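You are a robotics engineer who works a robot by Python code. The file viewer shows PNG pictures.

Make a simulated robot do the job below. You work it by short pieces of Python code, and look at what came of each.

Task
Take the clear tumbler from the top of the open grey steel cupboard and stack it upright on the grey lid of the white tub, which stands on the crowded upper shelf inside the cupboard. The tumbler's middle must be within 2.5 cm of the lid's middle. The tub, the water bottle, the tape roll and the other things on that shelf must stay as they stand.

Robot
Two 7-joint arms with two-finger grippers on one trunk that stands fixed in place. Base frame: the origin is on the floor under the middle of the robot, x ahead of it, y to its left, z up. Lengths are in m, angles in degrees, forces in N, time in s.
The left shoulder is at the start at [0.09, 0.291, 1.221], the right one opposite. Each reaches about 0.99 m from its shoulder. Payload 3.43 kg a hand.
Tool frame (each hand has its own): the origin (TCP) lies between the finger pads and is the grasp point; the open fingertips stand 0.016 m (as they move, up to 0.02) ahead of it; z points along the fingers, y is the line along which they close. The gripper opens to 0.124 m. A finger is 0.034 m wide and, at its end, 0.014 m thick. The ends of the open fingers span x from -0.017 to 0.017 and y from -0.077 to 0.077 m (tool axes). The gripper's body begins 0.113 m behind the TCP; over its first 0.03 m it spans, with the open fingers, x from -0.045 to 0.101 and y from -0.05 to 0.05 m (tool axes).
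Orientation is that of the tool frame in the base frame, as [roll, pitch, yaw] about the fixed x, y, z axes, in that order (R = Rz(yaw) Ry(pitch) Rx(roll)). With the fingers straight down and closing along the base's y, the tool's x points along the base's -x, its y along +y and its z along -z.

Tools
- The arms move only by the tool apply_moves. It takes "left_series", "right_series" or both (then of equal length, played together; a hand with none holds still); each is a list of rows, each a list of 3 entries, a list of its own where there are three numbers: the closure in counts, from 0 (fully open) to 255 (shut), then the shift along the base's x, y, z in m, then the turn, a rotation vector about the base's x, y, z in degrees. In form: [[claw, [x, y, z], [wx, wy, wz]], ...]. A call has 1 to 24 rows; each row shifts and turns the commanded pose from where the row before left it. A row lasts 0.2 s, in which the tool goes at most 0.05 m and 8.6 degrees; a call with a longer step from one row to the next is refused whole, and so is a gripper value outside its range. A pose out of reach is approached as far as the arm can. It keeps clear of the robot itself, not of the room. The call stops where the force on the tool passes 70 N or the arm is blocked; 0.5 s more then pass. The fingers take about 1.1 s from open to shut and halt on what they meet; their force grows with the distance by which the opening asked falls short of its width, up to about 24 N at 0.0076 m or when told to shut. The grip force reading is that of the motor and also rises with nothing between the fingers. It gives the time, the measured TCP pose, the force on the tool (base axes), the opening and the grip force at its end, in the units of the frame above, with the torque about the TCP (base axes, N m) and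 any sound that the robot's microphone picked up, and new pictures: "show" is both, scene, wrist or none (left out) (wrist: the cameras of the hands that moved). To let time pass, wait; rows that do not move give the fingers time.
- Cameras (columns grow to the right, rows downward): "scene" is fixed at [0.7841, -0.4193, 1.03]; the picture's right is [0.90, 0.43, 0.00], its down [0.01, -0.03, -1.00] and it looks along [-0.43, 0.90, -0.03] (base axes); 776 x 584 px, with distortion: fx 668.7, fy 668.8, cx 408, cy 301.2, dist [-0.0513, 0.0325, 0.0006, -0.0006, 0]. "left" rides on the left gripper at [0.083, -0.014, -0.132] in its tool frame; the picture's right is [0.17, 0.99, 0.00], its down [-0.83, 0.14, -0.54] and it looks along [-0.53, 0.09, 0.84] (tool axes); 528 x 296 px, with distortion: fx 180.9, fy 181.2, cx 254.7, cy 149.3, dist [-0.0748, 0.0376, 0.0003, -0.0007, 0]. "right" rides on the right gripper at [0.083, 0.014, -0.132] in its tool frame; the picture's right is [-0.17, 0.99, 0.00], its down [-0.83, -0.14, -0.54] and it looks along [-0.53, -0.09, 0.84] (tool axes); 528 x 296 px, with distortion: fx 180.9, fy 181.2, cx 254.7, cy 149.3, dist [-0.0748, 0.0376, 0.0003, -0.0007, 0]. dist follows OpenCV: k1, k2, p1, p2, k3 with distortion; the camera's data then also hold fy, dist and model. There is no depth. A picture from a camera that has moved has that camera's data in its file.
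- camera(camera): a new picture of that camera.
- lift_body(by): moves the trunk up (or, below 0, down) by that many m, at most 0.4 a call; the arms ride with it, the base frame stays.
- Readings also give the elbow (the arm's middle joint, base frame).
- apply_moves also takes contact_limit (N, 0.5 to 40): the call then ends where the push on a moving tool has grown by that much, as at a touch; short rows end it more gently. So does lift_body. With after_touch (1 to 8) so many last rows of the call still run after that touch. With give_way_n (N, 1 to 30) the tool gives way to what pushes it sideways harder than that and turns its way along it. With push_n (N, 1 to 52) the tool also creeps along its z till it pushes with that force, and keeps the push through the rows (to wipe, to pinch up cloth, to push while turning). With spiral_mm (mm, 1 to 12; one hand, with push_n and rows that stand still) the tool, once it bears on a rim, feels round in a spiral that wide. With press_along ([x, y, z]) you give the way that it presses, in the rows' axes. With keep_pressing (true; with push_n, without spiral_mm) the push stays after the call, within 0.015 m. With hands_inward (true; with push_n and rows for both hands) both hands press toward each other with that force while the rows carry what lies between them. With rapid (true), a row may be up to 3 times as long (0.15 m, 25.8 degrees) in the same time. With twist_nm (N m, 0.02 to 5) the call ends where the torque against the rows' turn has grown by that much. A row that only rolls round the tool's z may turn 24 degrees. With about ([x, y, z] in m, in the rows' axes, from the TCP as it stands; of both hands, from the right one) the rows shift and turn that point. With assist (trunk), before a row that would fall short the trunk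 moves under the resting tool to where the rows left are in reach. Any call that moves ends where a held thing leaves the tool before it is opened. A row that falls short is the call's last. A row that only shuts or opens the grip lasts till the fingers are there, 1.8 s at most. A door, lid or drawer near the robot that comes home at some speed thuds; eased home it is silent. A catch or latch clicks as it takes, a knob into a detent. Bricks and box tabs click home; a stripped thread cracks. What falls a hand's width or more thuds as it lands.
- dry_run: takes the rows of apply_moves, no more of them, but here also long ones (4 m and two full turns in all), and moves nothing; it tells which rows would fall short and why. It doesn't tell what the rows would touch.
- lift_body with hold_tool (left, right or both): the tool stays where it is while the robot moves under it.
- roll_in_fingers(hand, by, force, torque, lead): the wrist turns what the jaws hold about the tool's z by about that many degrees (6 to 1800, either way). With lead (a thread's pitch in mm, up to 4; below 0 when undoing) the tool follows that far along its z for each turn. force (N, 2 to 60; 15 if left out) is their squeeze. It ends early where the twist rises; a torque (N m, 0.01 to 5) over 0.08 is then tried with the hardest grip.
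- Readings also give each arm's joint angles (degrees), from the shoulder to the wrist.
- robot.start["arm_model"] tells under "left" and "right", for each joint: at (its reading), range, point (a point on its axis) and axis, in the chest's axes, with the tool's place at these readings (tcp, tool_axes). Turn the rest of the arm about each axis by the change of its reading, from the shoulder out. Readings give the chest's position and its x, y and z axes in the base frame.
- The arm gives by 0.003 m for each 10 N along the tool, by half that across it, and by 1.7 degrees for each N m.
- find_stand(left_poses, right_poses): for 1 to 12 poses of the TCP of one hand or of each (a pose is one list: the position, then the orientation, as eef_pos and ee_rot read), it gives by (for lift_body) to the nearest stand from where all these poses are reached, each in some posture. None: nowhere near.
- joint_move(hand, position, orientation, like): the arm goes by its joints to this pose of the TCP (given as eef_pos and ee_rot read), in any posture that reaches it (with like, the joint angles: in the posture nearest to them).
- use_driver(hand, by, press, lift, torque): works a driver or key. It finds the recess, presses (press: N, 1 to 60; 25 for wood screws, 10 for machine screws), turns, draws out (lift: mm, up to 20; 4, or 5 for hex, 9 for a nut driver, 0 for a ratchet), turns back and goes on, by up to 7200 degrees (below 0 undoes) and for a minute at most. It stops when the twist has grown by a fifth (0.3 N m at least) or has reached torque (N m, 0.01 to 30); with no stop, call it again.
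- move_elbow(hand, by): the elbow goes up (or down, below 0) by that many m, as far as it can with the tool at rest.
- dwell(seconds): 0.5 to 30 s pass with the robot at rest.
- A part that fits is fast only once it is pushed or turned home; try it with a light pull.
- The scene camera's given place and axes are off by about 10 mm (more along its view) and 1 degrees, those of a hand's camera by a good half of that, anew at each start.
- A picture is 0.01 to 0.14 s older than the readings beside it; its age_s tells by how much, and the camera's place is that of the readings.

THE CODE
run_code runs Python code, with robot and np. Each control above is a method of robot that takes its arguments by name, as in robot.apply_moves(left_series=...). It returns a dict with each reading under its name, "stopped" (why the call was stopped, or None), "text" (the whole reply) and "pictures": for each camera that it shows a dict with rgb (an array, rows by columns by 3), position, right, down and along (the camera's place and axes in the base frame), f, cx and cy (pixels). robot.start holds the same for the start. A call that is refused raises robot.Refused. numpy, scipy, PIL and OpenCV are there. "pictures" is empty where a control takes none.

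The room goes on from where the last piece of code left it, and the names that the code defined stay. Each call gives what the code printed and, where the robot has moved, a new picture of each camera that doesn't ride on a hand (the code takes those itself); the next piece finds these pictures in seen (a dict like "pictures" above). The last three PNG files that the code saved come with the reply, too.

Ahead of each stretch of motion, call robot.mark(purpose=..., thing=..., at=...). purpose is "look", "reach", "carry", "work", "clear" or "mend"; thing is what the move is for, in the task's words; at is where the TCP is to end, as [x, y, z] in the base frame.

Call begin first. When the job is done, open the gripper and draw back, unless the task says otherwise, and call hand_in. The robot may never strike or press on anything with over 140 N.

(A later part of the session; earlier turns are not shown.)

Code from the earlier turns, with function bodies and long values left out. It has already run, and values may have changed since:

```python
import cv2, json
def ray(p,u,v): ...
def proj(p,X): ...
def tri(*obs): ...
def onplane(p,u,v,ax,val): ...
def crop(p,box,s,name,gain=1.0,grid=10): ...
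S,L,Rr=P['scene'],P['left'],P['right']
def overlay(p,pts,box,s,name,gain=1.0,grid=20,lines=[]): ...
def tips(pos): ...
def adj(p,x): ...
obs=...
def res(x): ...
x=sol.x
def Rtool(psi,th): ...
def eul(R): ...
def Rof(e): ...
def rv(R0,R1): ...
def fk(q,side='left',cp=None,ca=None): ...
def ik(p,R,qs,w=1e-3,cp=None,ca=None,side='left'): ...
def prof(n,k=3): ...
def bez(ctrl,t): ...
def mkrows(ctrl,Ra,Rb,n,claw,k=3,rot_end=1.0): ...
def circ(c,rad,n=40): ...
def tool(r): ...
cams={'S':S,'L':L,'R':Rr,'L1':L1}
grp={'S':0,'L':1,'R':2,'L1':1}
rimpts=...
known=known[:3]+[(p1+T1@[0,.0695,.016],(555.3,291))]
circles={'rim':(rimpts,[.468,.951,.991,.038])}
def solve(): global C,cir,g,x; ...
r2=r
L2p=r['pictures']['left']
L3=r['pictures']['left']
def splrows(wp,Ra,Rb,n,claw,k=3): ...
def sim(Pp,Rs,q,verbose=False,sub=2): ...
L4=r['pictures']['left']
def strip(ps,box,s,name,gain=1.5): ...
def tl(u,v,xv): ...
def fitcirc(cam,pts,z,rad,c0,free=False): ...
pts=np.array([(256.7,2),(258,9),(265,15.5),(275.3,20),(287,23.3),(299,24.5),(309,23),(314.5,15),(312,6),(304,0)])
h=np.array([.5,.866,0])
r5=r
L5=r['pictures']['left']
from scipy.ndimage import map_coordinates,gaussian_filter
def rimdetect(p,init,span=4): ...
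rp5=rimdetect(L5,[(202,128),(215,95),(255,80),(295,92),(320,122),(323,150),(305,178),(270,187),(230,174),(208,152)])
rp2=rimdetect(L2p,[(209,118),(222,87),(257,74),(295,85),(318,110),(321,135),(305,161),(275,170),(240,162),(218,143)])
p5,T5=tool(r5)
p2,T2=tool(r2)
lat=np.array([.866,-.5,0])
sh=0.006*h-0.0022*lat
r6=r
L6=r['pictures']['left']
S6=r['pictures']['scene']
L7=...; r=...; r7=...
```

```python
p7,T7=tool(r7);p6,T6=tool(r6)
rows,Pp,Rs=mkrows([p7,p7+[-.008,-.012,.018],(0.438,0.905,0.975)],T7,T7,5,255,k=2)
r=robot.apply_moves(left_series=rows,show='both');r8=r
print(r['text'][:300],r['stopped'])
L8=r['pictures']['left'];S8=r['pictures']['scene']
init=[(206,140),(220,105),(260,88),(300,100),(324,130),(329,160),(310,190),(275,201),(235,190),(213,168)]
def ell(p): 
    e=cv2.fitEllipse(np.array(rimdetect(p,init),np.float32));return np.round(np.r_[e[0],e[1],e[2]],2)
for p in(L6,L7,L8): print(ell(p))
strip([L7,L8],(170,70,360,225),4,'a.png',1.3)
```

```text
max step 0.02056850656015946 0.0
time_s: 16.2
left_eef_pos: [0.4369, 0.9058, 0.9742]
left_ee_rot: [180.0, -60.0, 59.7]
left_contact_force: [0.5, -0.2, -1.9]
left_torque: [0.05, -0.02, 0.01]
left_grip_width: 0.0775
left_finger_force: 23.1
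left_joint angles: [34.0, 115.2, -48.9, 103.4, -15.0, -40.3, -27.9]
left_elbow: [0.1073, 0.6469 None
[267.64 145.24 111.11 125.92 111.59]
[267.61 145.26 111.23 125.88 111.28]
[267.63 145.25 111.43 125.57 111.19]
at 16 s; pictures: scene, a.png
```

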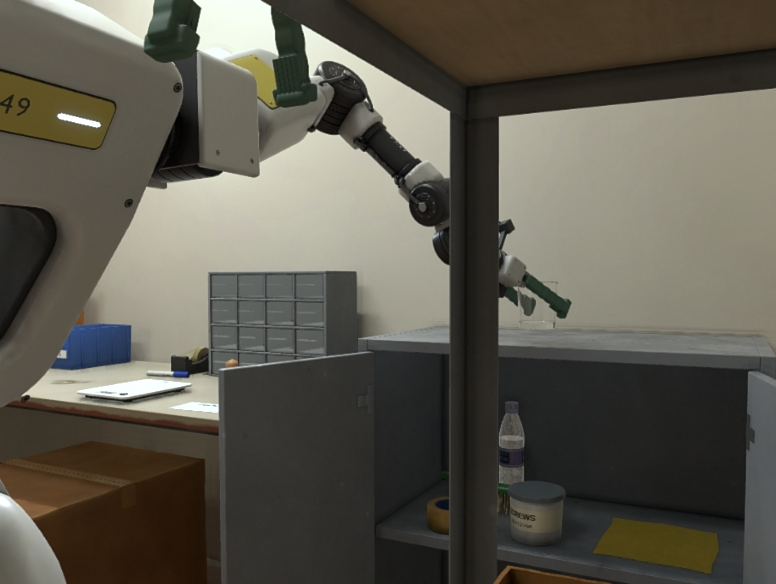

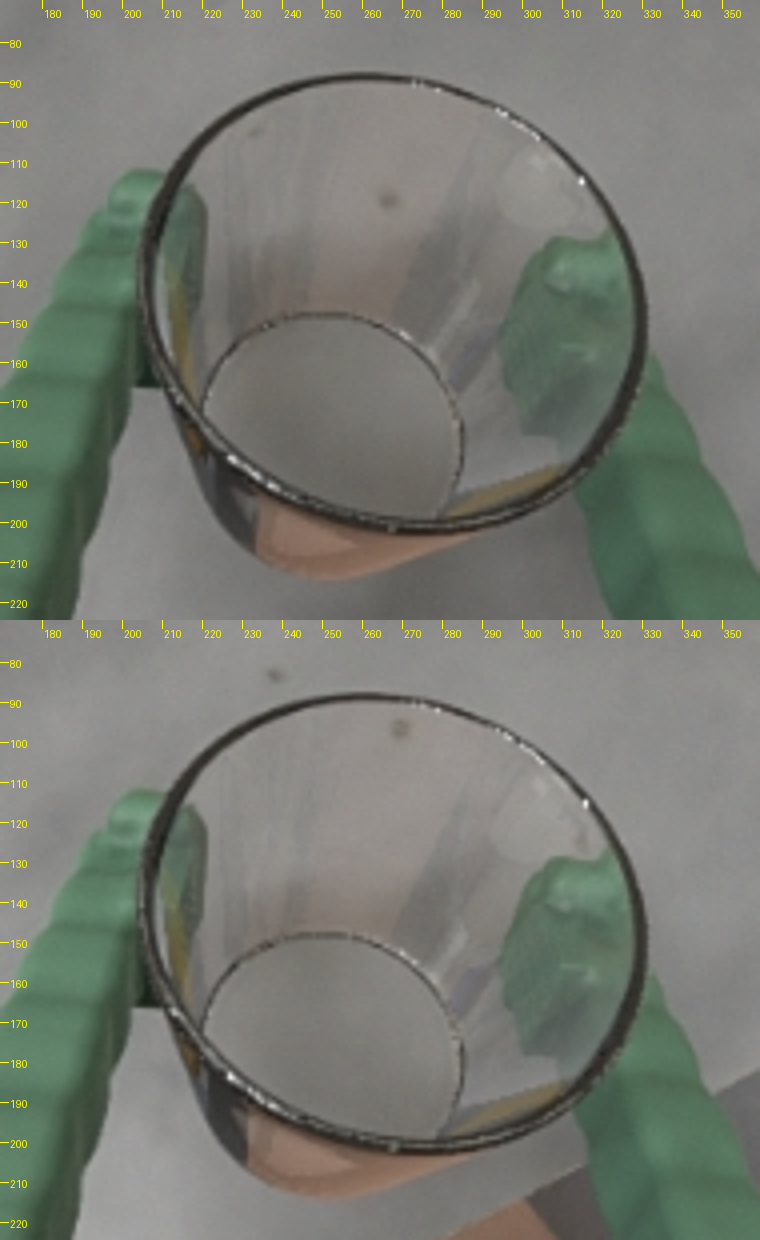

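```python
p8,T8=tool(r8);q8=np.array(r8['left_joint angles'])
PL=np.array([0.420,0.969,0.6285])
wp=[p8,(0.405,0.86,0.982),(0.368,0.803,0.975),(0.33,0.759,0.925),(0.32,0.752,0.82),(0.332,0.778,0.725),(0.372,0.875,0.668)]
rows,Pp,Rs=splrows(wp,T8,T6,22,255,k=3)
d=robot.dry_run(left_series=rows+[[255,list(PL+[0,0,.02]-Pp[-1]),[0,0,0]],[255,[0,0,-.03],[0,0,0]]])['text'];print(d)
PP=np.array(list(Pp)+list(np.linspace(Pp[-1],PL+[0,0,.02],4)[1:])+[PL-[0,0,.005]])
o=sim(PP,[T6]*len(PP),q8,True)
assert 'every row' in d and max(a[1] for a in o)<1e-3
robot.mark(purpose='carry',thing='clear tumbler',at=[float(a) for a in PL])
r=robot.apply_moves(left_series=rows,show='both');r9=r
print(r['text'])
L9=r['pictures']['left'];S9=r['pictures']['scene']
p9,T9=tool(r9)
overlay(adj(L9,x[6:12]),[g['lid']],(0,0,528,296),3,'a.png',1.3,20,lines=[circ(g['lid'],.059)])
crop(S9,(360,330,640,570),5,'b.png',1.6,20)
```

```text
max step 0.028014210830344638 0.00592852563592251
every row is in reach
[0.433 0.9   0.975] [ 34. 116. -50. 105. -15. -41. -27.] 0.0 [0.11 0.65 1.37] [0.29 0.7  1.17] [0.33 0.72 1.1 ]
[0.425 0.889 0.978] [ 35. 117. -51. 108. -15. -42. -26.] 0.0 [0.1  0.65 1.38] [0.28 0.69 1.17] [0.32 0.71 1.1 ]
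[0.413 0.872 0.981] [ 36. 119. -53. 112. -14. -45. -25.] 0.0 [0.1  0.64 1.39] [0.27 0.68 1.18] [0.31 0.69 1.1 ]
[0.398 0.848 0.983] [ 36. 121. -55. 117. -14. -48. -23.] 0.0 [0.09 0.63 1.4 ] [0.26 0.66 1.18] [0.29 0.67 1.11]
[0.383 0.825 0.981] [ 37. 123. -57. 122. -13. -52. -22.] 0.0 [0.09 0.63 1.41] [0.25 0.64 1.18] [0.28 0.64 1.1 ]
[0.368 0.802 0.975] [ 37. 123. -59. 127. -11. -56. -22.] 0.0 [0.09 0.63 1.41] [0.23 0.62 1.17] [0.26 0.62 1.1 ]
[0.352 0.783 0.962] [ 37. 122. -62. 130.  -5. -60. -26.] 0.0 [0.09 0.63 1.4 ] [0.22 0.61 1.16] [0.25 0.6  1.08]
[0.338 0.768 0.943] [ 35. 120. -67. 132.   7. -64. -35.] 0.0001 [0.09 0.64 1.39] [0.2  0.6  1.14] [0.23 0.58 1.07]
[0.328 0.757 0.919] [ 31. 116. -71. 132.  26. -67. -49.] 0.0001 [0.1  0.65 1.36] [0.17 0.6  1.1 ] [0.22 0.57 1.04]
[0.323 0.752 0.892] [ 26. 110. -73. 130.  46. -69. -66.] 0.0001 [0.11 0.66 1.32] [0.15 0.6  1.06] [0.22 0.57 1.02]
[0.32  0.75  0.865] [ 24. 103. -73. 127.  57. -69. -77.] 0.0001 [0.11 0.67 1.28] [0.14 0.59 1.02] [0.21 0.57 0.99]
[0.32  0.751 0.837] [ 23.  98. -72. 123.  61. -68. -82.] 0.0 [0.1  0.68 1.24] [0.14 0.59 0.98] [0.21 0.57 0.96]
[0.32  0.753 0.809] [ 23.  94. -72. 119.  61. -67. -83.] 0.0 [0.1  0.68 1.21] [0.14 0.59 0.95] [0.21 0.57 0.93]
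[0.322 0.756 0.781] [ 24.  90. -71. 114.  59. -66. -82.] 0.0 [0.09 0.68 1.19] [0.14 0.59 0.93] [0.22 0.57 0.9 ]
[0.325 0.763 0.754] [ 24.  86. -71. 110.  55. -65. -79.] 0.0 [0.09 0.67 1.17] [0.15 0.6  0.91] [0.22 0.58 0.88]
[0.331 0.775 0.729] [ 25.  84. -70. 104.  49. -63. -74.] 0.0 [0.09 0.67 1.15] [0.15 0.61 0.89] [0.22 0.59 0.85]
[0.338 0.793 0.71 ] [ 25.  82. -68.  99.  42. -60. -69.] 0.0 [0.09 0.67 1.14] [0.16 0.62 0.87] [0.23 0.61 0.83]
[0.348 0.815 0.695] [ 26.  80. -67.  93.  35. -57. -64.] 0.0 [0.09 0.67 1.13] [0.18 0.64 0.87] [0.24 0.63 0.82]
[0.357 0.839 0.683] [ 27.  79. -65.  87.  30. -53. -61.] 0.0 [0.09 0.66 1.12] [0.19 0.66 0.86] [0.25 0.66 0.81]
[0.365 0.857 0.675] [ 28.  77. -64.  82.  27. -50. -59.] 0.0 [0.1  0.66 1.11] [0.2  0.67 0.85] [0.26 0.67 0.8 ]
[0.37  0.869 0.67 ] [ 29.  76. -63.  79.  25. -47. -59.] 0.0 [0.1  0.66 1.1 ] [0.2  0.68 0.85] [0.26 0.69 0.79]
[0.372 0.875 0.668] [ 30.  76. -63.  77.  24. -46. -58.] 0.0 [0.1  0.66 1.1 ] [0.21 0.69 0.85] [0.27 0.69 0.79]
[0.388 0.906 0.662] [ 33.  73. -62.  69.  20. -40. -58.] 0.0 [0.11 0.65 1.08] [0.22 0.71 0.84] [0.28 0.72 0.78]
[0.404 0.938 0.655] [ 36.  69. -61.  59.  16. -34. -58.] 0.0 [0.12 0.64 1.06] [0.24 0.73 0.83] [0.3  0.75 0.78]
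[0.42  0.969 0.648] [ 42.  64. -61.  46.  13. -25. -60.] 0.0 [0.14 0.63 1.04] [0.26 0.75 0.82] [0.31 0.79 0.77]
[0.42  0.969 0.624] [ 44.  59. -62.  36.  14. -21. -61.] 0.0 [0.15 0.61 1.01] [0.26 0.75 0.8 ] [0.31 0.79 0.75]
time_s: 21.1
left_eef_pos: [0.3736, 0.8744, 0.6697]
left_ee_rot: [-179.7, -60.0, 59.7]
left_contact_force: [-0.6, 0.6, -2.4]
left_torque: [0.06, -0.02, -0.02]
left_grip_width: 0.0775
left_finger_force: 23.2
left_joint angles: [31.8, 76.2, -65.8, 77.7, 23.7, -46.8, -57.4]
left_elbow: [0.1015, 0.6582, 1.1012]
right_eef_pos: [0.4339, 0.0011, 1.1947]
right_ee_rot: [-180.0, 0.2, 180.0]
right_contact_force: [0.5, 0.6, 0.6]
right_torque: [-0.03, 0.02, 0.03]
right_grip_width: 0.124
right_finger_force: 0.0
right_joint angles: [169.6, 3.6, -94.6, 98.7, -79.9, 46.3, -172.5]
right_elbow: [0.3525, -0.2822, 1.5048]
left joints allow a turn about the tool's z of: [120.0, -360.0]
trunk travel left (down, up): [-0.375, 0.216]
chest position: [0.0732, 0.0001, 1.2317]
chest axes: [[0.8468, -0.0001, -0.532], [0.0, 1.0, -0.0002], [0.532, 0.0002, 0.8468]]
at 21 s; pictures: scene, a.png, b.png
```

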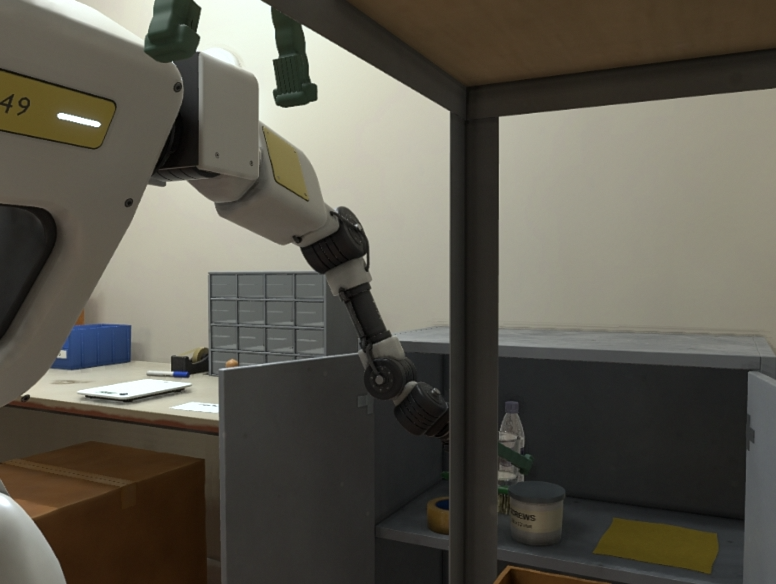

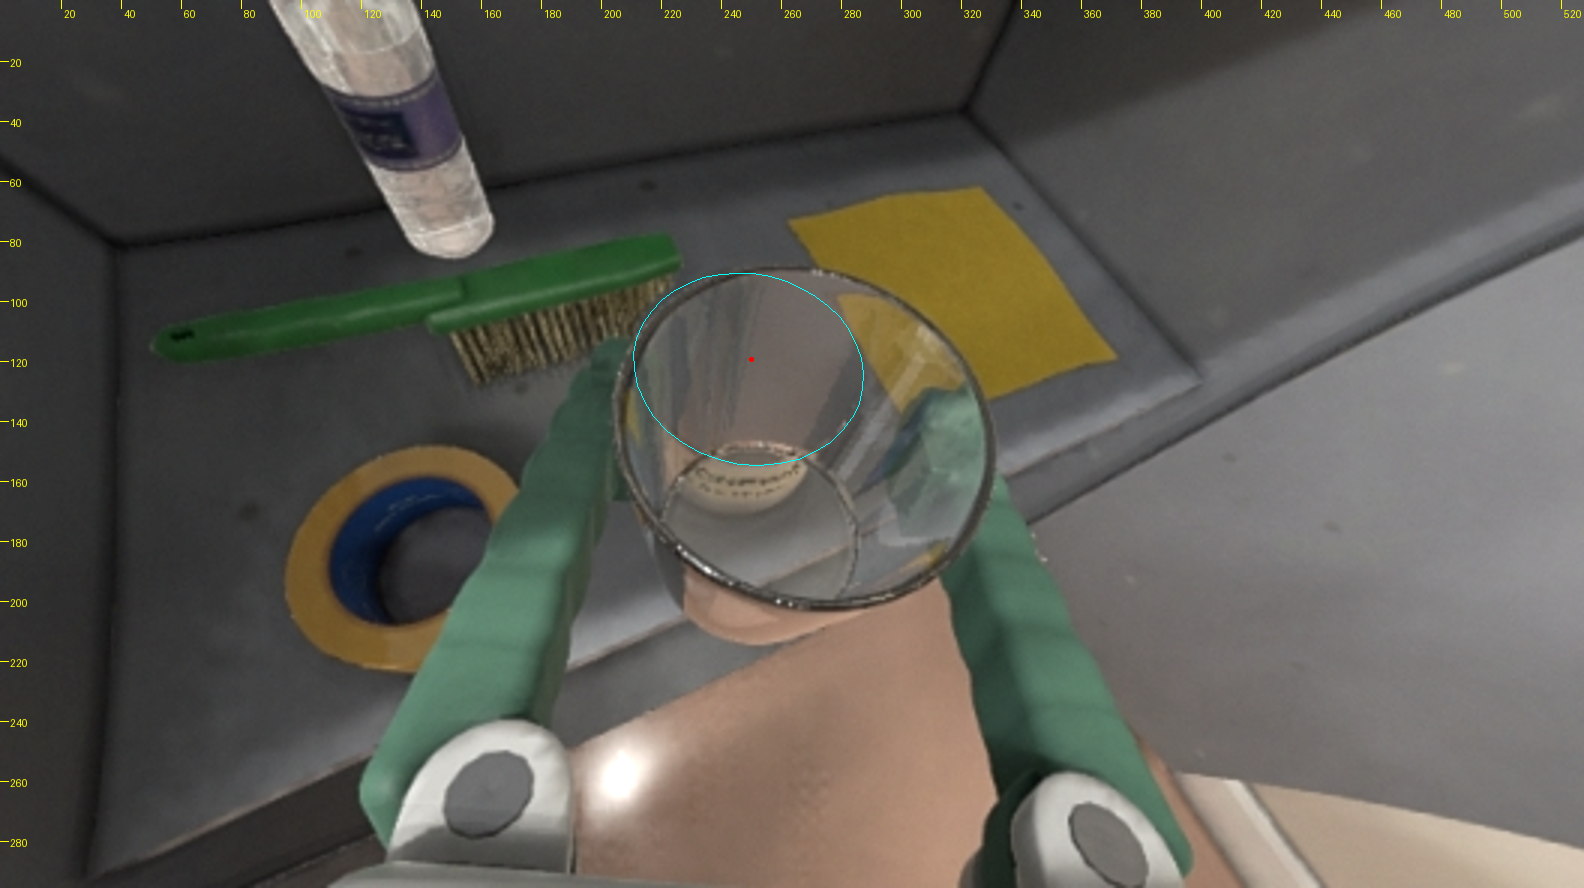

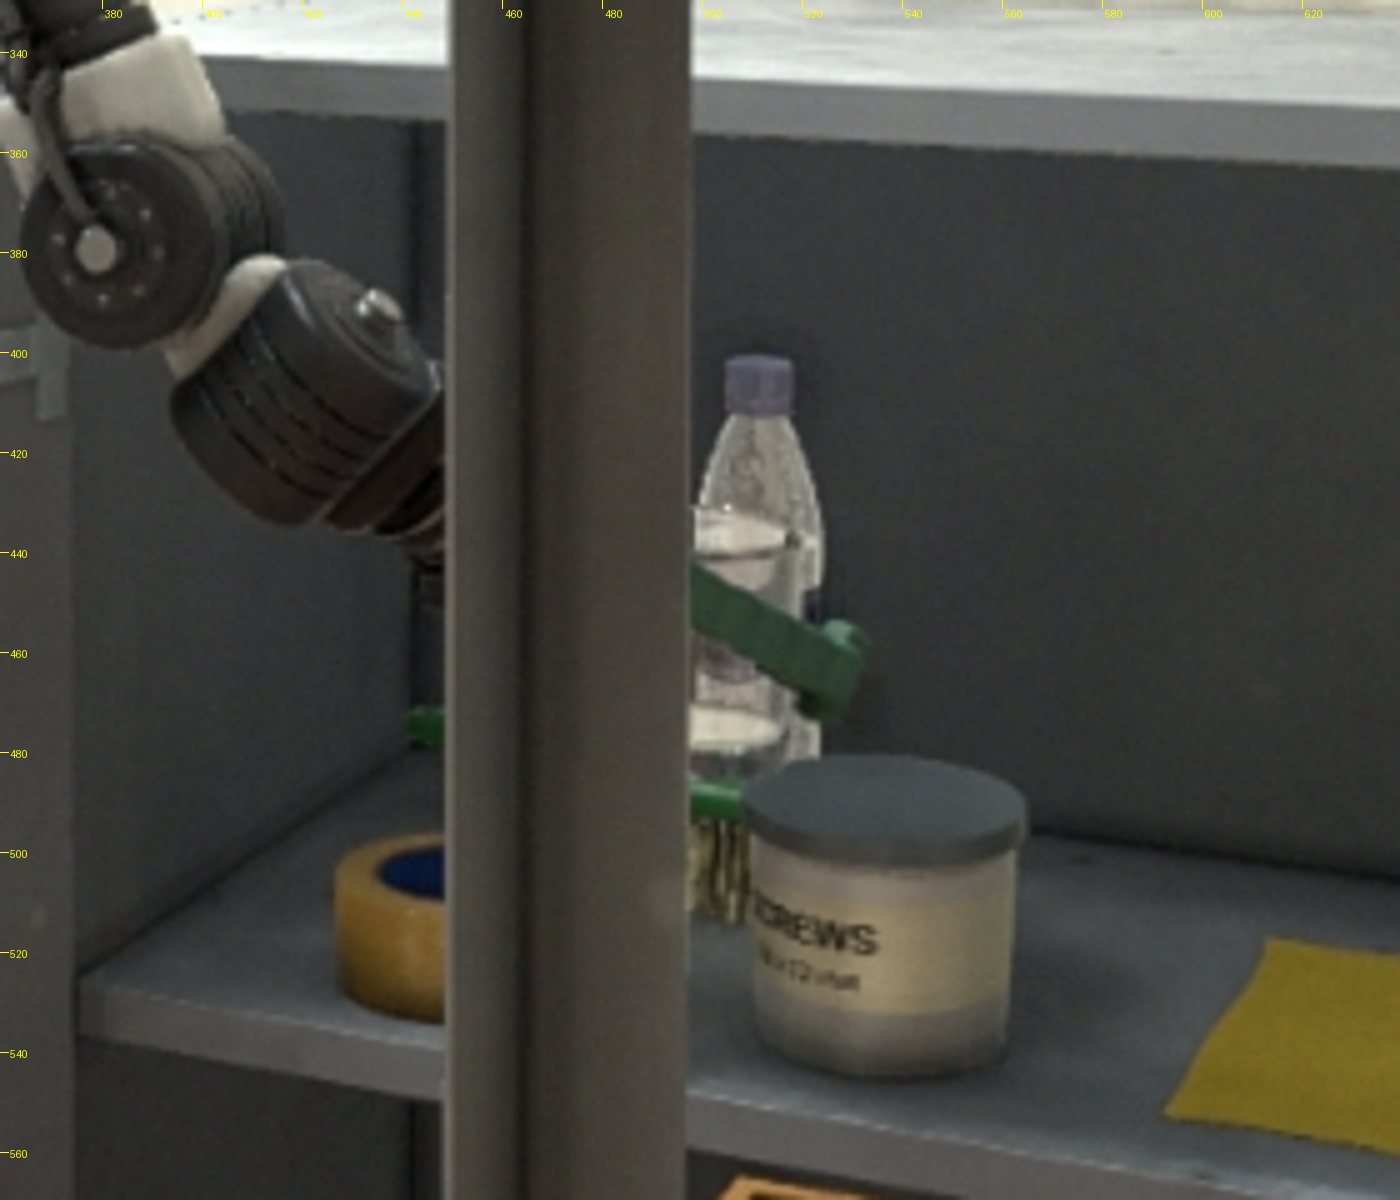

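```python
print(ell(L9))
print('pred',proj(adj(L9,x[6:12]),[g['cfr'],g['cbr'],g['shelfr']]))
cams['L9']=L9;grp['L9']=1
obs['cfr']['L9']=(372,118.5);obs['cbr']['L9']=(326.5,61.5);obs['cbl']={'L9':(262.3,73.3),'S':(613.3,517.3)}
obs['shelfr']['L9']=(400,126)
circles['lidc']=({'L':[(351.7,70),(355,62),(363,54.7),(372,51.7),(381,55),(384.3,63),(381,74),(373,82),(363,84.3),(355,81)],
 'S':[(507.8,490),(515,484),(526,481.2),(537,480.5),(550,482),(560,486),(565,491.5),(556,496.5),(540,498.3),(522,497),(512,494)]},[.413,.957,.583,.059])
p9,T9=tool(r9)
known.append((p9+T9@[0,.046,.018],(530,465)))
solve()
overlay(C['L4'],[g['lid']],(200,120,280,185),12,'a.png',1.5,10,lines=[circ(cir['lidc'][:3],cir['lidc'][3])])
overlay(C['S'],[g['lid']],(495,465,580,550),10,'b.png',1.8,10,lines=[circ(cir['lidc'][:3],cir['lidc'][3])])
print('bottle base',onplane(C['L9'],149,76,2,.485))
```

```text
[267.89 145.4  110.78 125.24 110.58]
pred [[370.8962 118.3962]
 [325.4413  60.8269]
 [398.8849 126.1742]]
S [-0.004   0.0041  0.0164] [-0.073  -0.5462 -0.0011]
L [-0.0042 -0.0004 -0.002 ] [-0.6245 -0.2553 -0.3525]
R [ 0.0009 -0.0011  0.0012] [-0.5838 -0.0816  0.8549]
binner [0.4679 0.9518 0.9109] [-0.   0.9  1.   0.8]
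lid [0.413  0.9552 0.5852] [-0.5 -0.1 -0.2  1. ]
cfl [0.5377 0.9212 0.4845] [-0.2 -0.1  0.5  0.4  0.   0.2  0.2  0.4]
cfr [0.7541 0.9168 0.485 ] [ 0.1 -0.3  0.9  0.  -0.8  0.2 -0.2  0.3]
cbr [0.7609 1.1362 0.4854] [ 0.2 -0.1 -0.5 -0.8 -0.2 -0.3]
topbr [0.8441 1.2519 0.9004] [-0.   0.2 -0.6 -1.1  0.  -1.5]
doorh [0.806  0.8306 0.8738] [ 0.5 -0.6  0.5 -1.5 -0.   0.4]
doorf [0.8888 0.4724 0.8747] [ 0.2  0.5 -0.3 -0.6]
hinge [0.8139 0.7776 0.7767] [-0.   0.4 -1.  -0.8  1.3  1.5]
shelfr [0.8203 0.8701 0.4845] [-0.4 -0.2  0.6  0.6 -0.1  0.2]
green [0.6207 0.9393 0.0665] [-0.1  0.2 -0.  -0.2]
foot [ 0.5343  0.2102 -0.0094] [-0.1 -1.1  0.4  1.1]
boxd [ 0.6071 -0.123   0.7899] [-0.1  0.4 -0.1 -0.5]
boxe [0.805  0.1277 0.785 ] [-0.1  0.5 -0.1 -0.6]
topfr [0.8471 0.839  0.9002] [ 0.5  0.8  1.1 -0.1 -0.4  0.4 -0.2  0. ]
spot2 [0.7173 1.1395 0.8998] [ 0.6 -0.   0.6 -0.7 -0.3 -0.2  0.2  1.3]
spot3 [0.7541 1.212  0.8997] [ 0.6 -0.2  0.6 -0.5 -0.2 -0.2  0.3  1. ]
spot1 [0.7158 0.9098 0.9004] [ 0.3 -0.4 -0.4 -0.5 -0.3  0.3  0.3  0.7]
cbl [0.5444 1.1409 0.4847] [-0.   0.1  0.  -0. ]
known [ 0.6 -0.2 -0.8  0.4 -0.5  0.4 -1.4  0.5 -1.1  0.2]
rim [0.4681 0.9537 0.9917 0.0389] [ 0.   0.2  0.1  0.  -0.1 -0.6 -1.3 -1.2 -0.2  0.5 -0.1 -0.2  0.2  1.4
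  0.6  0.3 -0.6  0.2  0.4 -0.3  1.   1.1  0.3  0.2  0.2 -0.2  0.3  1.4
  1.6 -0.9 -0.7 -1.5 -1.5 -1.  -0.3  0.2  0.5  1.   1.2  1.9  1.6  0.3
 -0.3 -1.  -1.4 -0.9 -0.2  1.   0.7 -0. ]
rimB [0.462  0.9396 0.9914 0.0392] [-0.8  0.9  0.8 -0.2 -0.4 -0.1  0.7 -0.2  1.2  0.4  1.5  2.7 -0.2 -0.7
 -1.1 -1.3 -0.4 -0.1  0.2  0.6  1.5  0.8  1.3  0.6 -0.1 -0.7 -1.2 -0.9
 -1.  -1.   0.6  0.7  0.6]
lidc [0.4132 0.9549 0.5854 0.0597] [ 0.7  0.5 -0.2 -0.4 -0.5  0.2  0.4  0.4 -0.6 -0.3  0.1 -1.6 -0.2  0.7
  0.9  0.1 -0.  -0.8 -0.4  0.5  0.8]
sym [ 0.0164 -0.0512 -0.0314] -0.5636158093633055
sym [ 0.0185 -0.0694 -0.0001] -0.30055055347837345
sym [-0.0046 -0.0508 -0.0321] 0.18757129768652378
bottle base [0.2787 1.2106 0.485 ]
at 21 s; pictures: a.png, b.png
```

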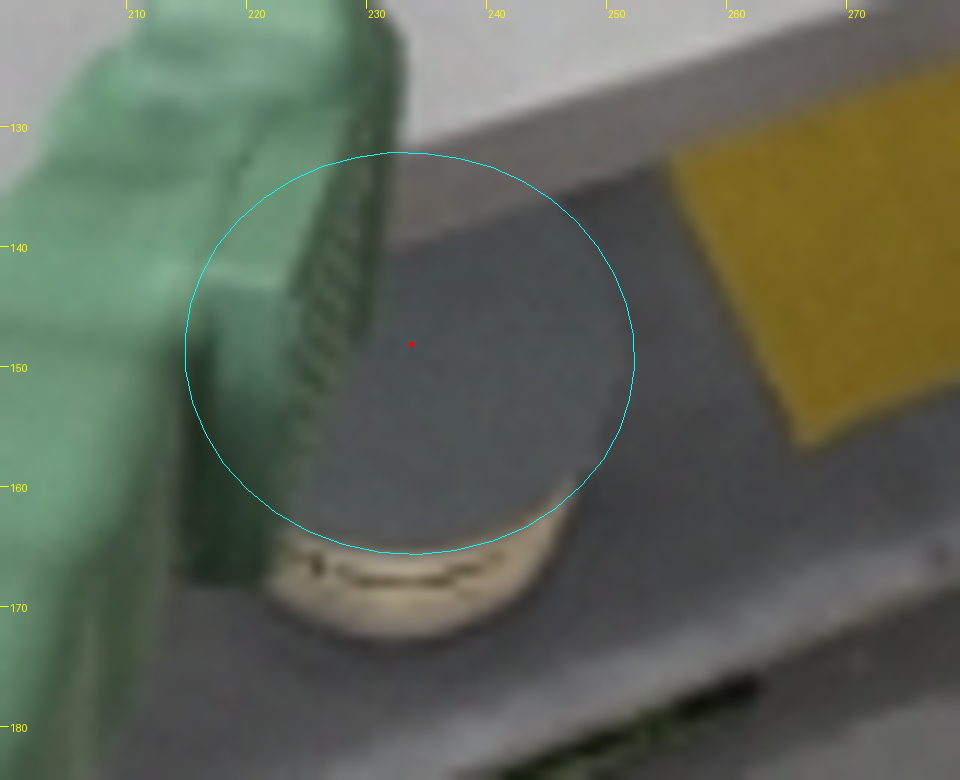

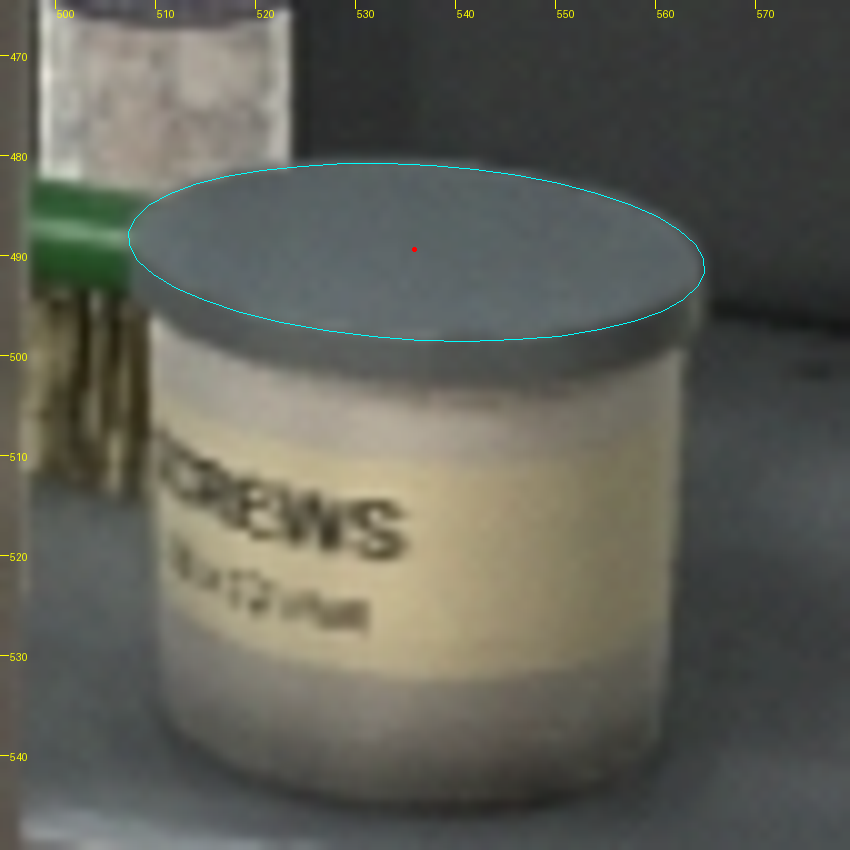

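```python
PL=np.array([0.4197,0.9683,0.630])
rows,Pp,Rs=mkrows([p9,PL+[-.006,-.012,.034],PL+[0,0,.015]],T9,T6,8,255,k=3)
print(robot.dry_run(left_series=rows+[[255,[0,0,-.025],[0,0,0]]])['text'])
robot.mark(purpose='carry',thing='clear tumbler',at=[float(a) for a in PL])
r=robot.apply_moves(left_series=rows,show='both');r10=r
print(r['text'])
L10=r['pictures']['left'];S10=r['pictures']['scene']
p10,T10=tool(r10)
overlay(adj(L10,x[6:12]),[g['lid']],(100,30,428,296),4,'a.png',1.4,20,lines=[circ(cir['lidc'][:3],.059)])
crop(S10,(490,420,590,550),9,'b.png',1.8,10)
```

```text
max step 0.021888062597462083 0.0615218786536308
every row is in reach
time_s: 23.1
left_eef_pos: [0.4179, 0.9675, 0.6438]
left_ee_rot: [-179.8, -60.0, 59.7]
left_contact_force: [-0.7, 0.3, -3.2]
left_torque: [0.04, 0.02, -0.04]
left_grip_width: 0.0775
left_finger_force: 23.5
left_joint angles: [42.3, 64.1, -62.3, 45.2, 13.9, -25.3, -59.1]
left_elbow: [0.1388, 0.6249, 1.0335]
right_eef_pos: [0.4339, 0.0012, 1.1947]
right_ee_rot: [-180.0, 0.2, 179.9]
right_contact_force: [0.8, 0.0, -0.3]
right_torque: [-0.04, 0.04, 0.0]
right_grip_width: 0.124
right_finger_force: 0.1
right_joint angles: [169.6, 3.6, -94.6, 98.7, -79.9, 46.3, -172.4]
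right_elbow: [0.3525, -0.2822, 1.5048]
left joints allow a turn about the tool's z of: [160.0, -360.0]
trunk travel left (down, up): [-0.375, 0.216]
chest position: [0.0733, 0.0002, 1.2317]
chest axes: [[0.8467, -0.0002, -0.532], [0.0, 1.0, -0.0003], [0.532, 0.0003, 0.8467]]
at 23 s; pictures: scene, a.png, b.png
```

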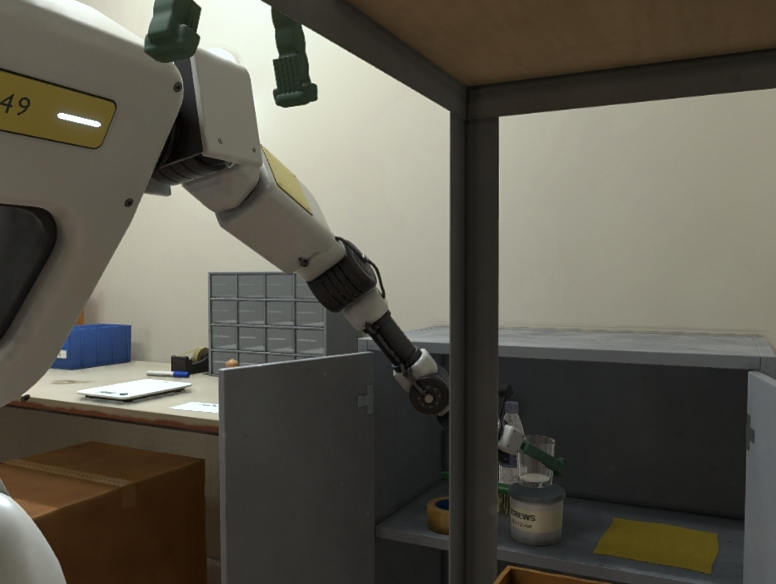

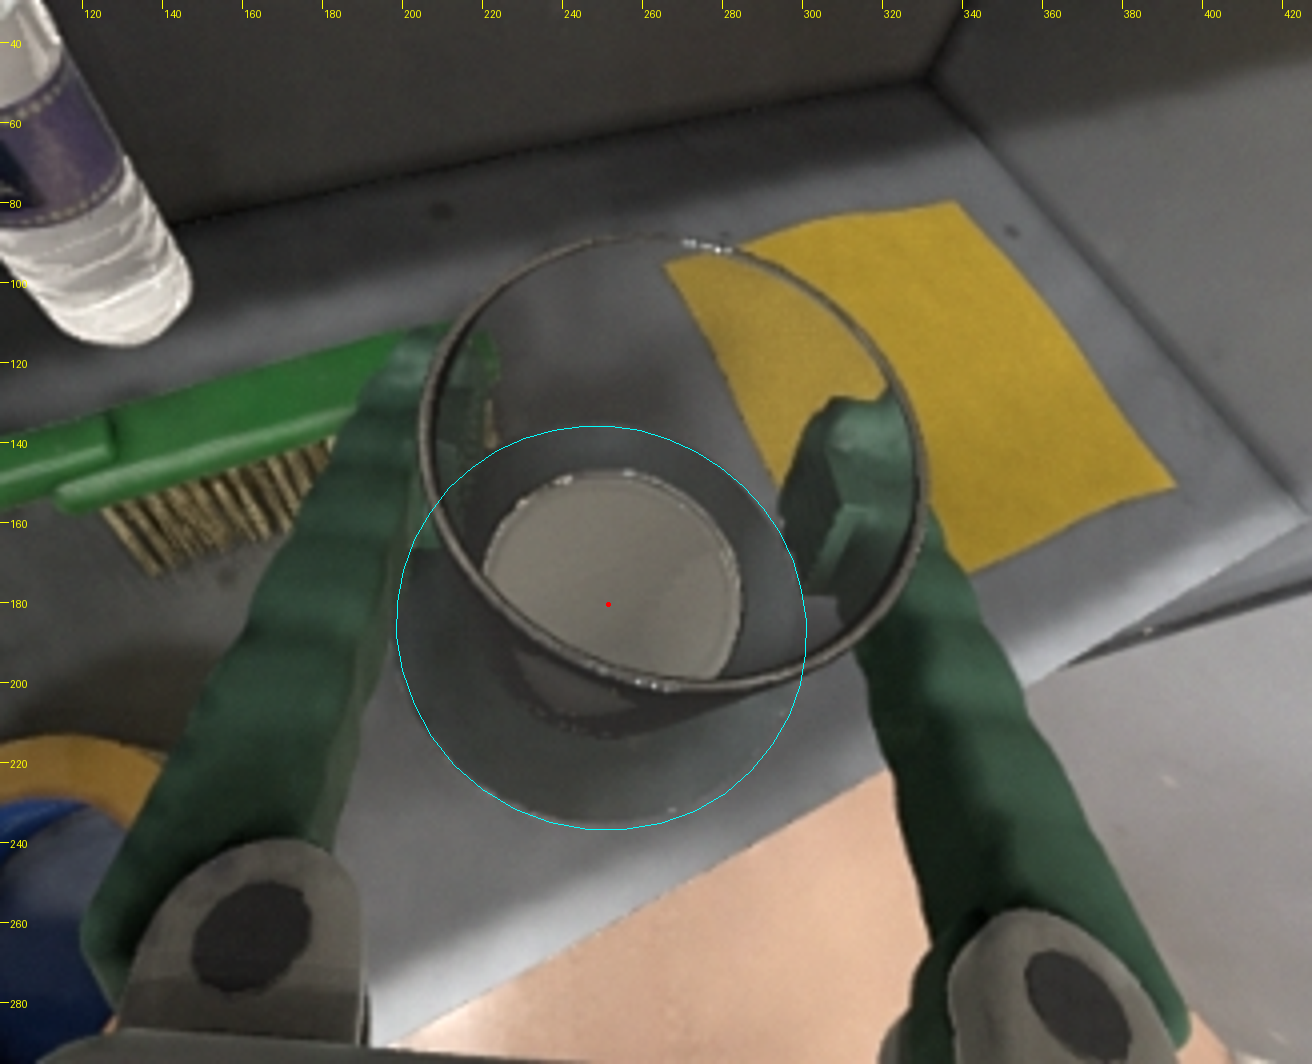

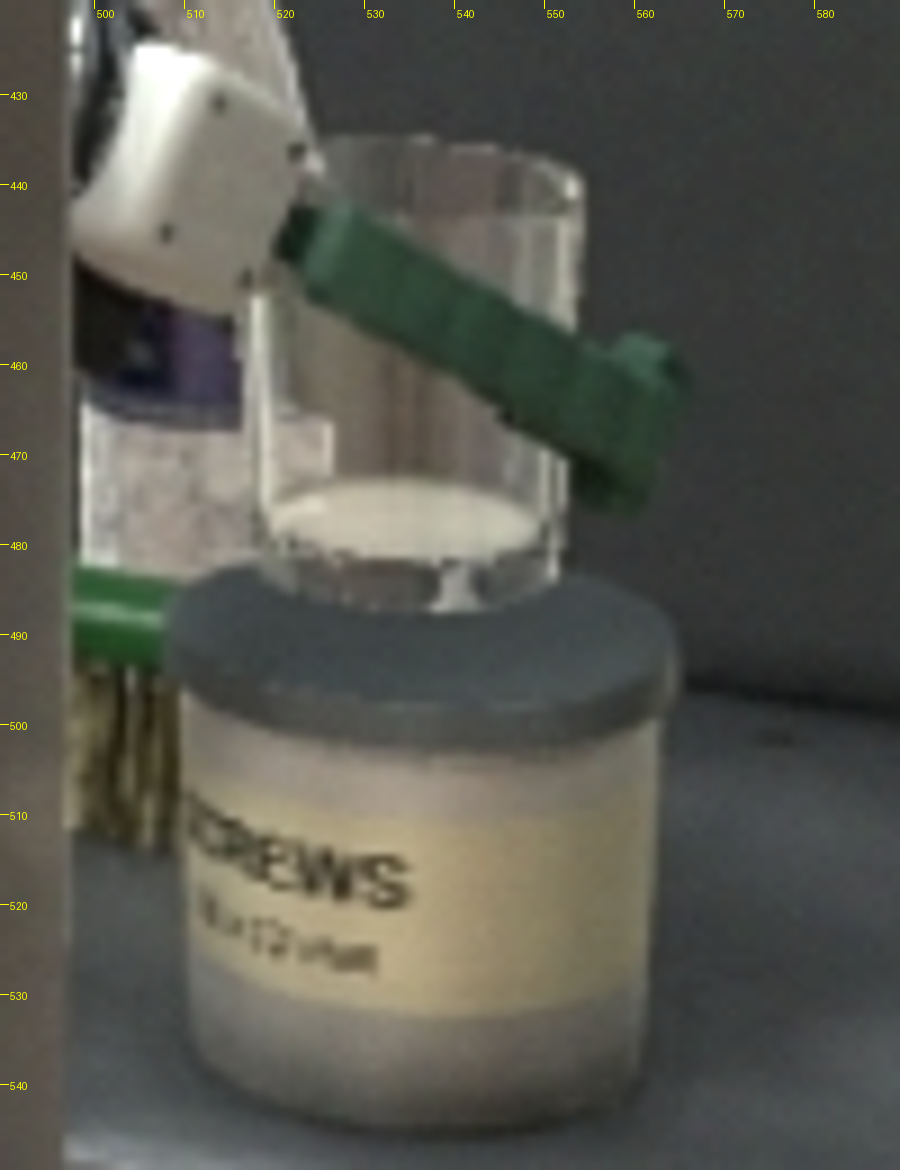

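```python
rows=[[255,[.0018,.0010,-.004],[0,0,0]],[255,[0,0,-.004],[0,0,0]]]+[[255,[0,0,-.002],[0,0,0]]]*7
r=robot.apply_moves(left_series=rows,contact_limit=3.0,show='both');r11=r
print(r['text'])
L11=r['pictures']['left'];S11=r['pictures']['scene']
print(ell(L11))
crop(L11,(150,60,380,260),5,'a.png',1.5,20)
crop(S11,(490,420,590,550),9,'b.png',1.8,10)
```

```text
time_s: 25.0
left_eef_pos: [0.4201, 0.9682, 0.6286]
left_ee_rot: [-179.8, -60.0, 59.7]
left_contact_force: [-0.3, 0.7, -3.0]
left_torque: [0.02, -0.06, 0.01]
left_grip_width: 0.0775
left_finger_force: 23.8
left_joint angles: [43.9, 60.6, -62.8, 39.3, 14.2, -22.5, -59.9]
left_elbow: [0.1491, 0.6083, 1.0158]
right_eef_pos: [0.4338, 0.001, 1.1946]
right_ee_rot: [-180.0, 0.1, 179.9]
right_contact_force: [0.1, 0.5, -0.2]
right_torque: [0.03, 0.02, 0.04]
right_grip_width: 0.124
right_finger_force: 0.1
right_joint angles: [169.6, 3.6, -94.7, 98.7, -79.9, 46.4, -172.5]
right_elbow: [0.3525, -0.2822, 1.5048]
left joints allow a turn about the tool's z of: [170.0, -360.0]
trunk travel left (down, up): [-0.376, 0.215]
chest position: [0.0732, -0.0, 1.2317]
chest axes: [[0.8468, -0.0001, -0.5319], [0.0, 1.0, -0.0002], [0.5319, 0.0001, 0.8468]]
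stopped in row 7 (left hand): the force on the tool changed by as much as was asked; the commanded pose now lies on the row's line, as far along as the tool got
[267.44 145.62 109.65 122.92 104.08]
at 25 s; pictures: scene, a.png, b.png
```

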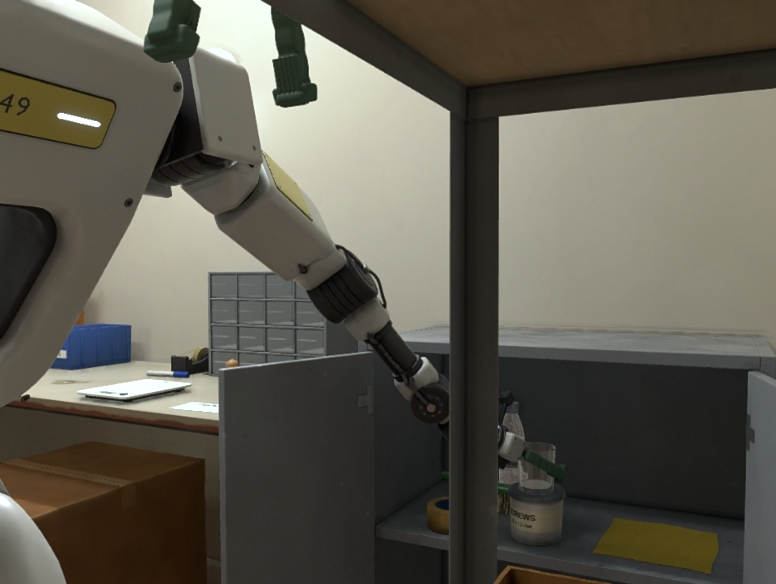

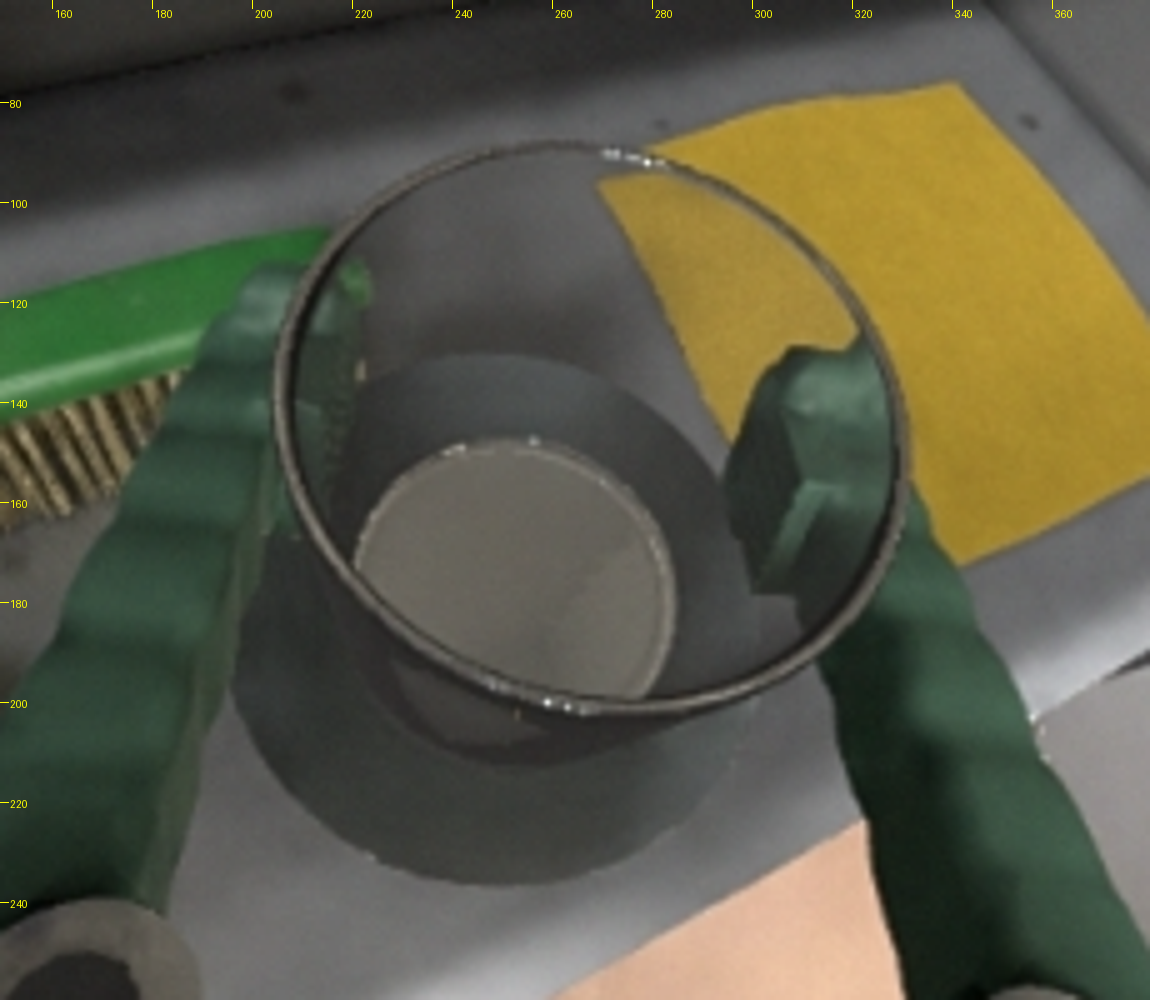

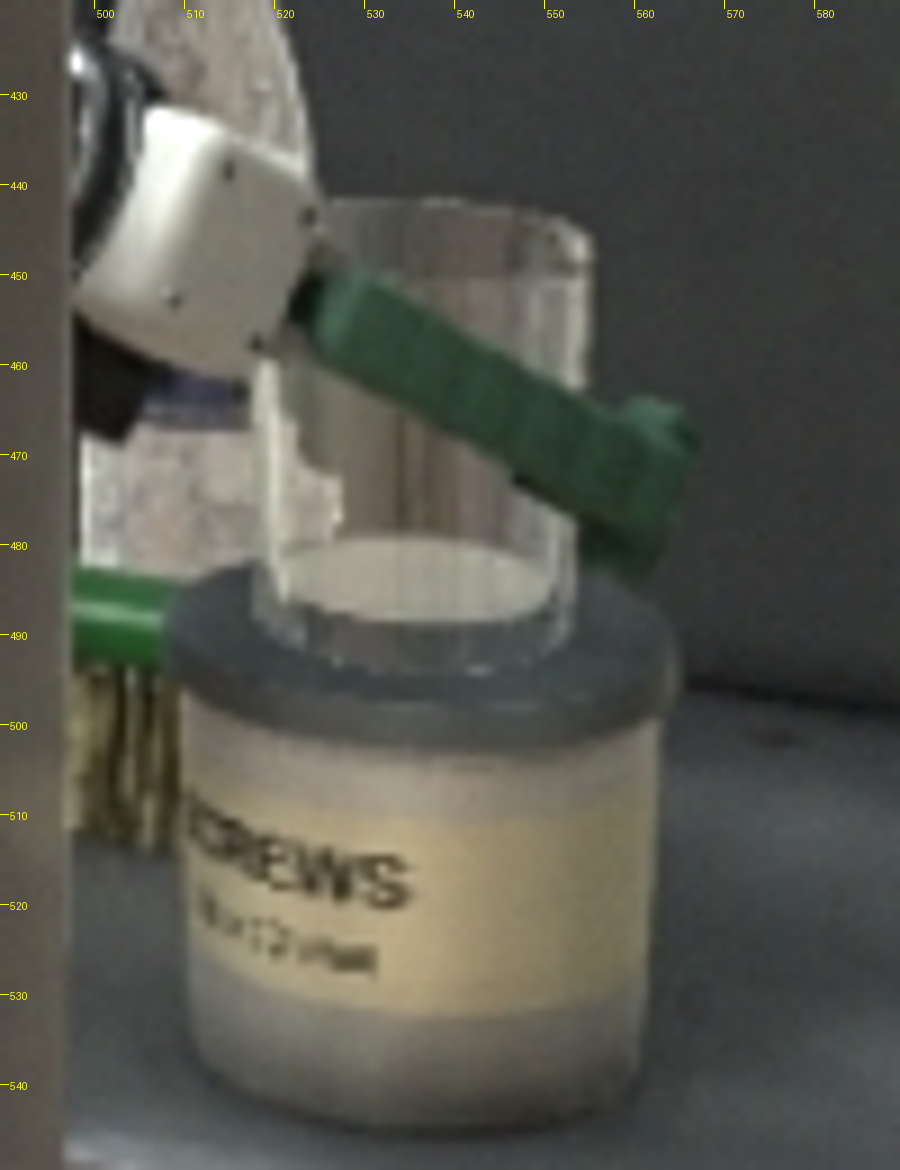

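```python
r=robot.apply_moves(left_series=[[255,[0,0,-.001],[0,0,0]],[255,[0,0,0],[0,0,0]],[255,[0,0,0],[0,0,0]]],show='none');r12=r
print(r['text'][:330],r['stopped'])
```

```text
time_s: 25.7
left_eef_pos: [0.4203, 0.9687, 0.6285]
left_ee_rot: [-180.0, -59.9, 59.7]
left_contact_force: [-0.4, -0.7, 1.1]
left_mean force: [0.07, -0.35, 1.43]
left_torque: [-0.02, 0.0, -0.01]
left_grip_width: 0.0775
left_finger_force: 23.8
left_joint angles: [44.1, 60.4, -62.8, 38.9, 14.1, -22.3, -59.9]
left_elbow: [0.1511, 0 None
at 26 s; pictures: scene
```

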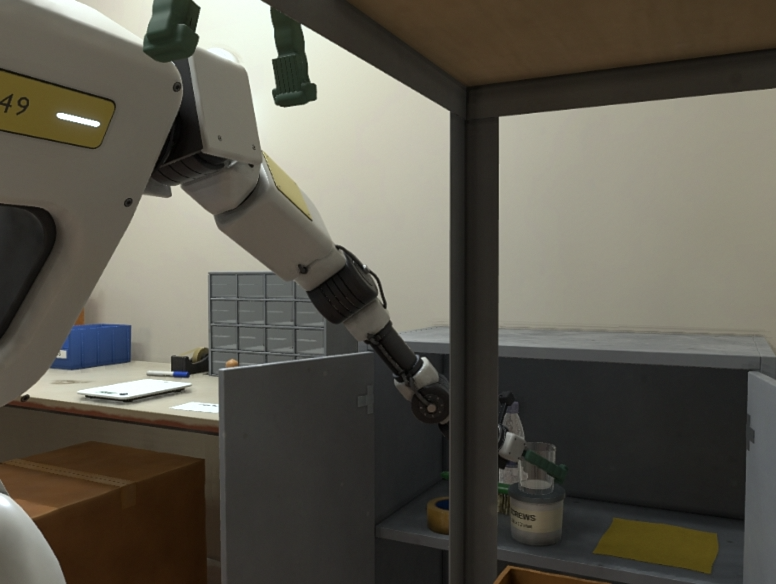

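```python
p12,T12=tool(r12)
end=p12-0.20*h+[0,0,.055]
rows,Pp,Rs=mkrows([p12,p12-0.09*h+[0,0,.018],end],T12,T12,10,0,k=3)
print(robot.dry_run(left_series=rows)['text'])
robot.mark(purpose='clear',thing='clear tumbler',at=[float(a) for a in end])
r=robot.apply_moves(left_series=[[0,[0,0,0],[0,0,0]]]+rows,show='both');r13=r
print(r['text'])
L13=r['pictures']['left'];S13=r['pictures']['scene']
lc=cir['lidc'][:3]
overlay(adj(L13,x[6:12]),[],(60,0,420,200),4,'a.png',1.5,20,lines=[circ(lc,.059),circ(lc+[0,0,.09],.039)])
strip([S,S13],(410,390,740,584),4,'b.png',1.8)
```

```text
max step 0.029650803854298535 0.0
every row is in reach
time_s: 29.3
left_eef_pos: [0.3186, 0.7955, 0.6838]
left_ee_rot: [-180.0, -59.9, 59.7]
left_contact_force: [-0.2, 0.5, -0.4]
left_torque: [0.02, -0.03, -0.03]
left_grip_width: 0.124
left_finger_force: 0.1
left_joint angles: [23.6, 78.8, -69.2, 94.4, 44.9, -58.0, -69.5]
left_elbow: [0.0831, 0.6618, 1.117]
right_eef_pos: [0.4339, 0.0005, 1.1934]
right_ee_rot: [-180.0, 0.1, 180.0]
right_contact_force: [-0.2, 0.0, -0.6]
right_torque: [-0.03, -0.02, -0.01]
right_grip_width: 0.124
right_finger_force: 0.0
right_joint angles: [169.6, 3.6, -94.7, 98.7, -79.9, 46.4, -172.5]
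right_elbow: [0.3525, -0.2822, 1.5048]
left joints allow a turn about the tool's z of: [110.0, -320.0]
trunk travel left (down, up): [-0.376, 0.215]
chest position: [0.073, -0.0002, 1.2318]
chest axes: [[0.8469, 0.0, -0.5318], [0.0, 1.0, 0.0], [0.5318, 0.0, 0.8469]]
at 29 s; pictures: scene, a.png, b.png
```

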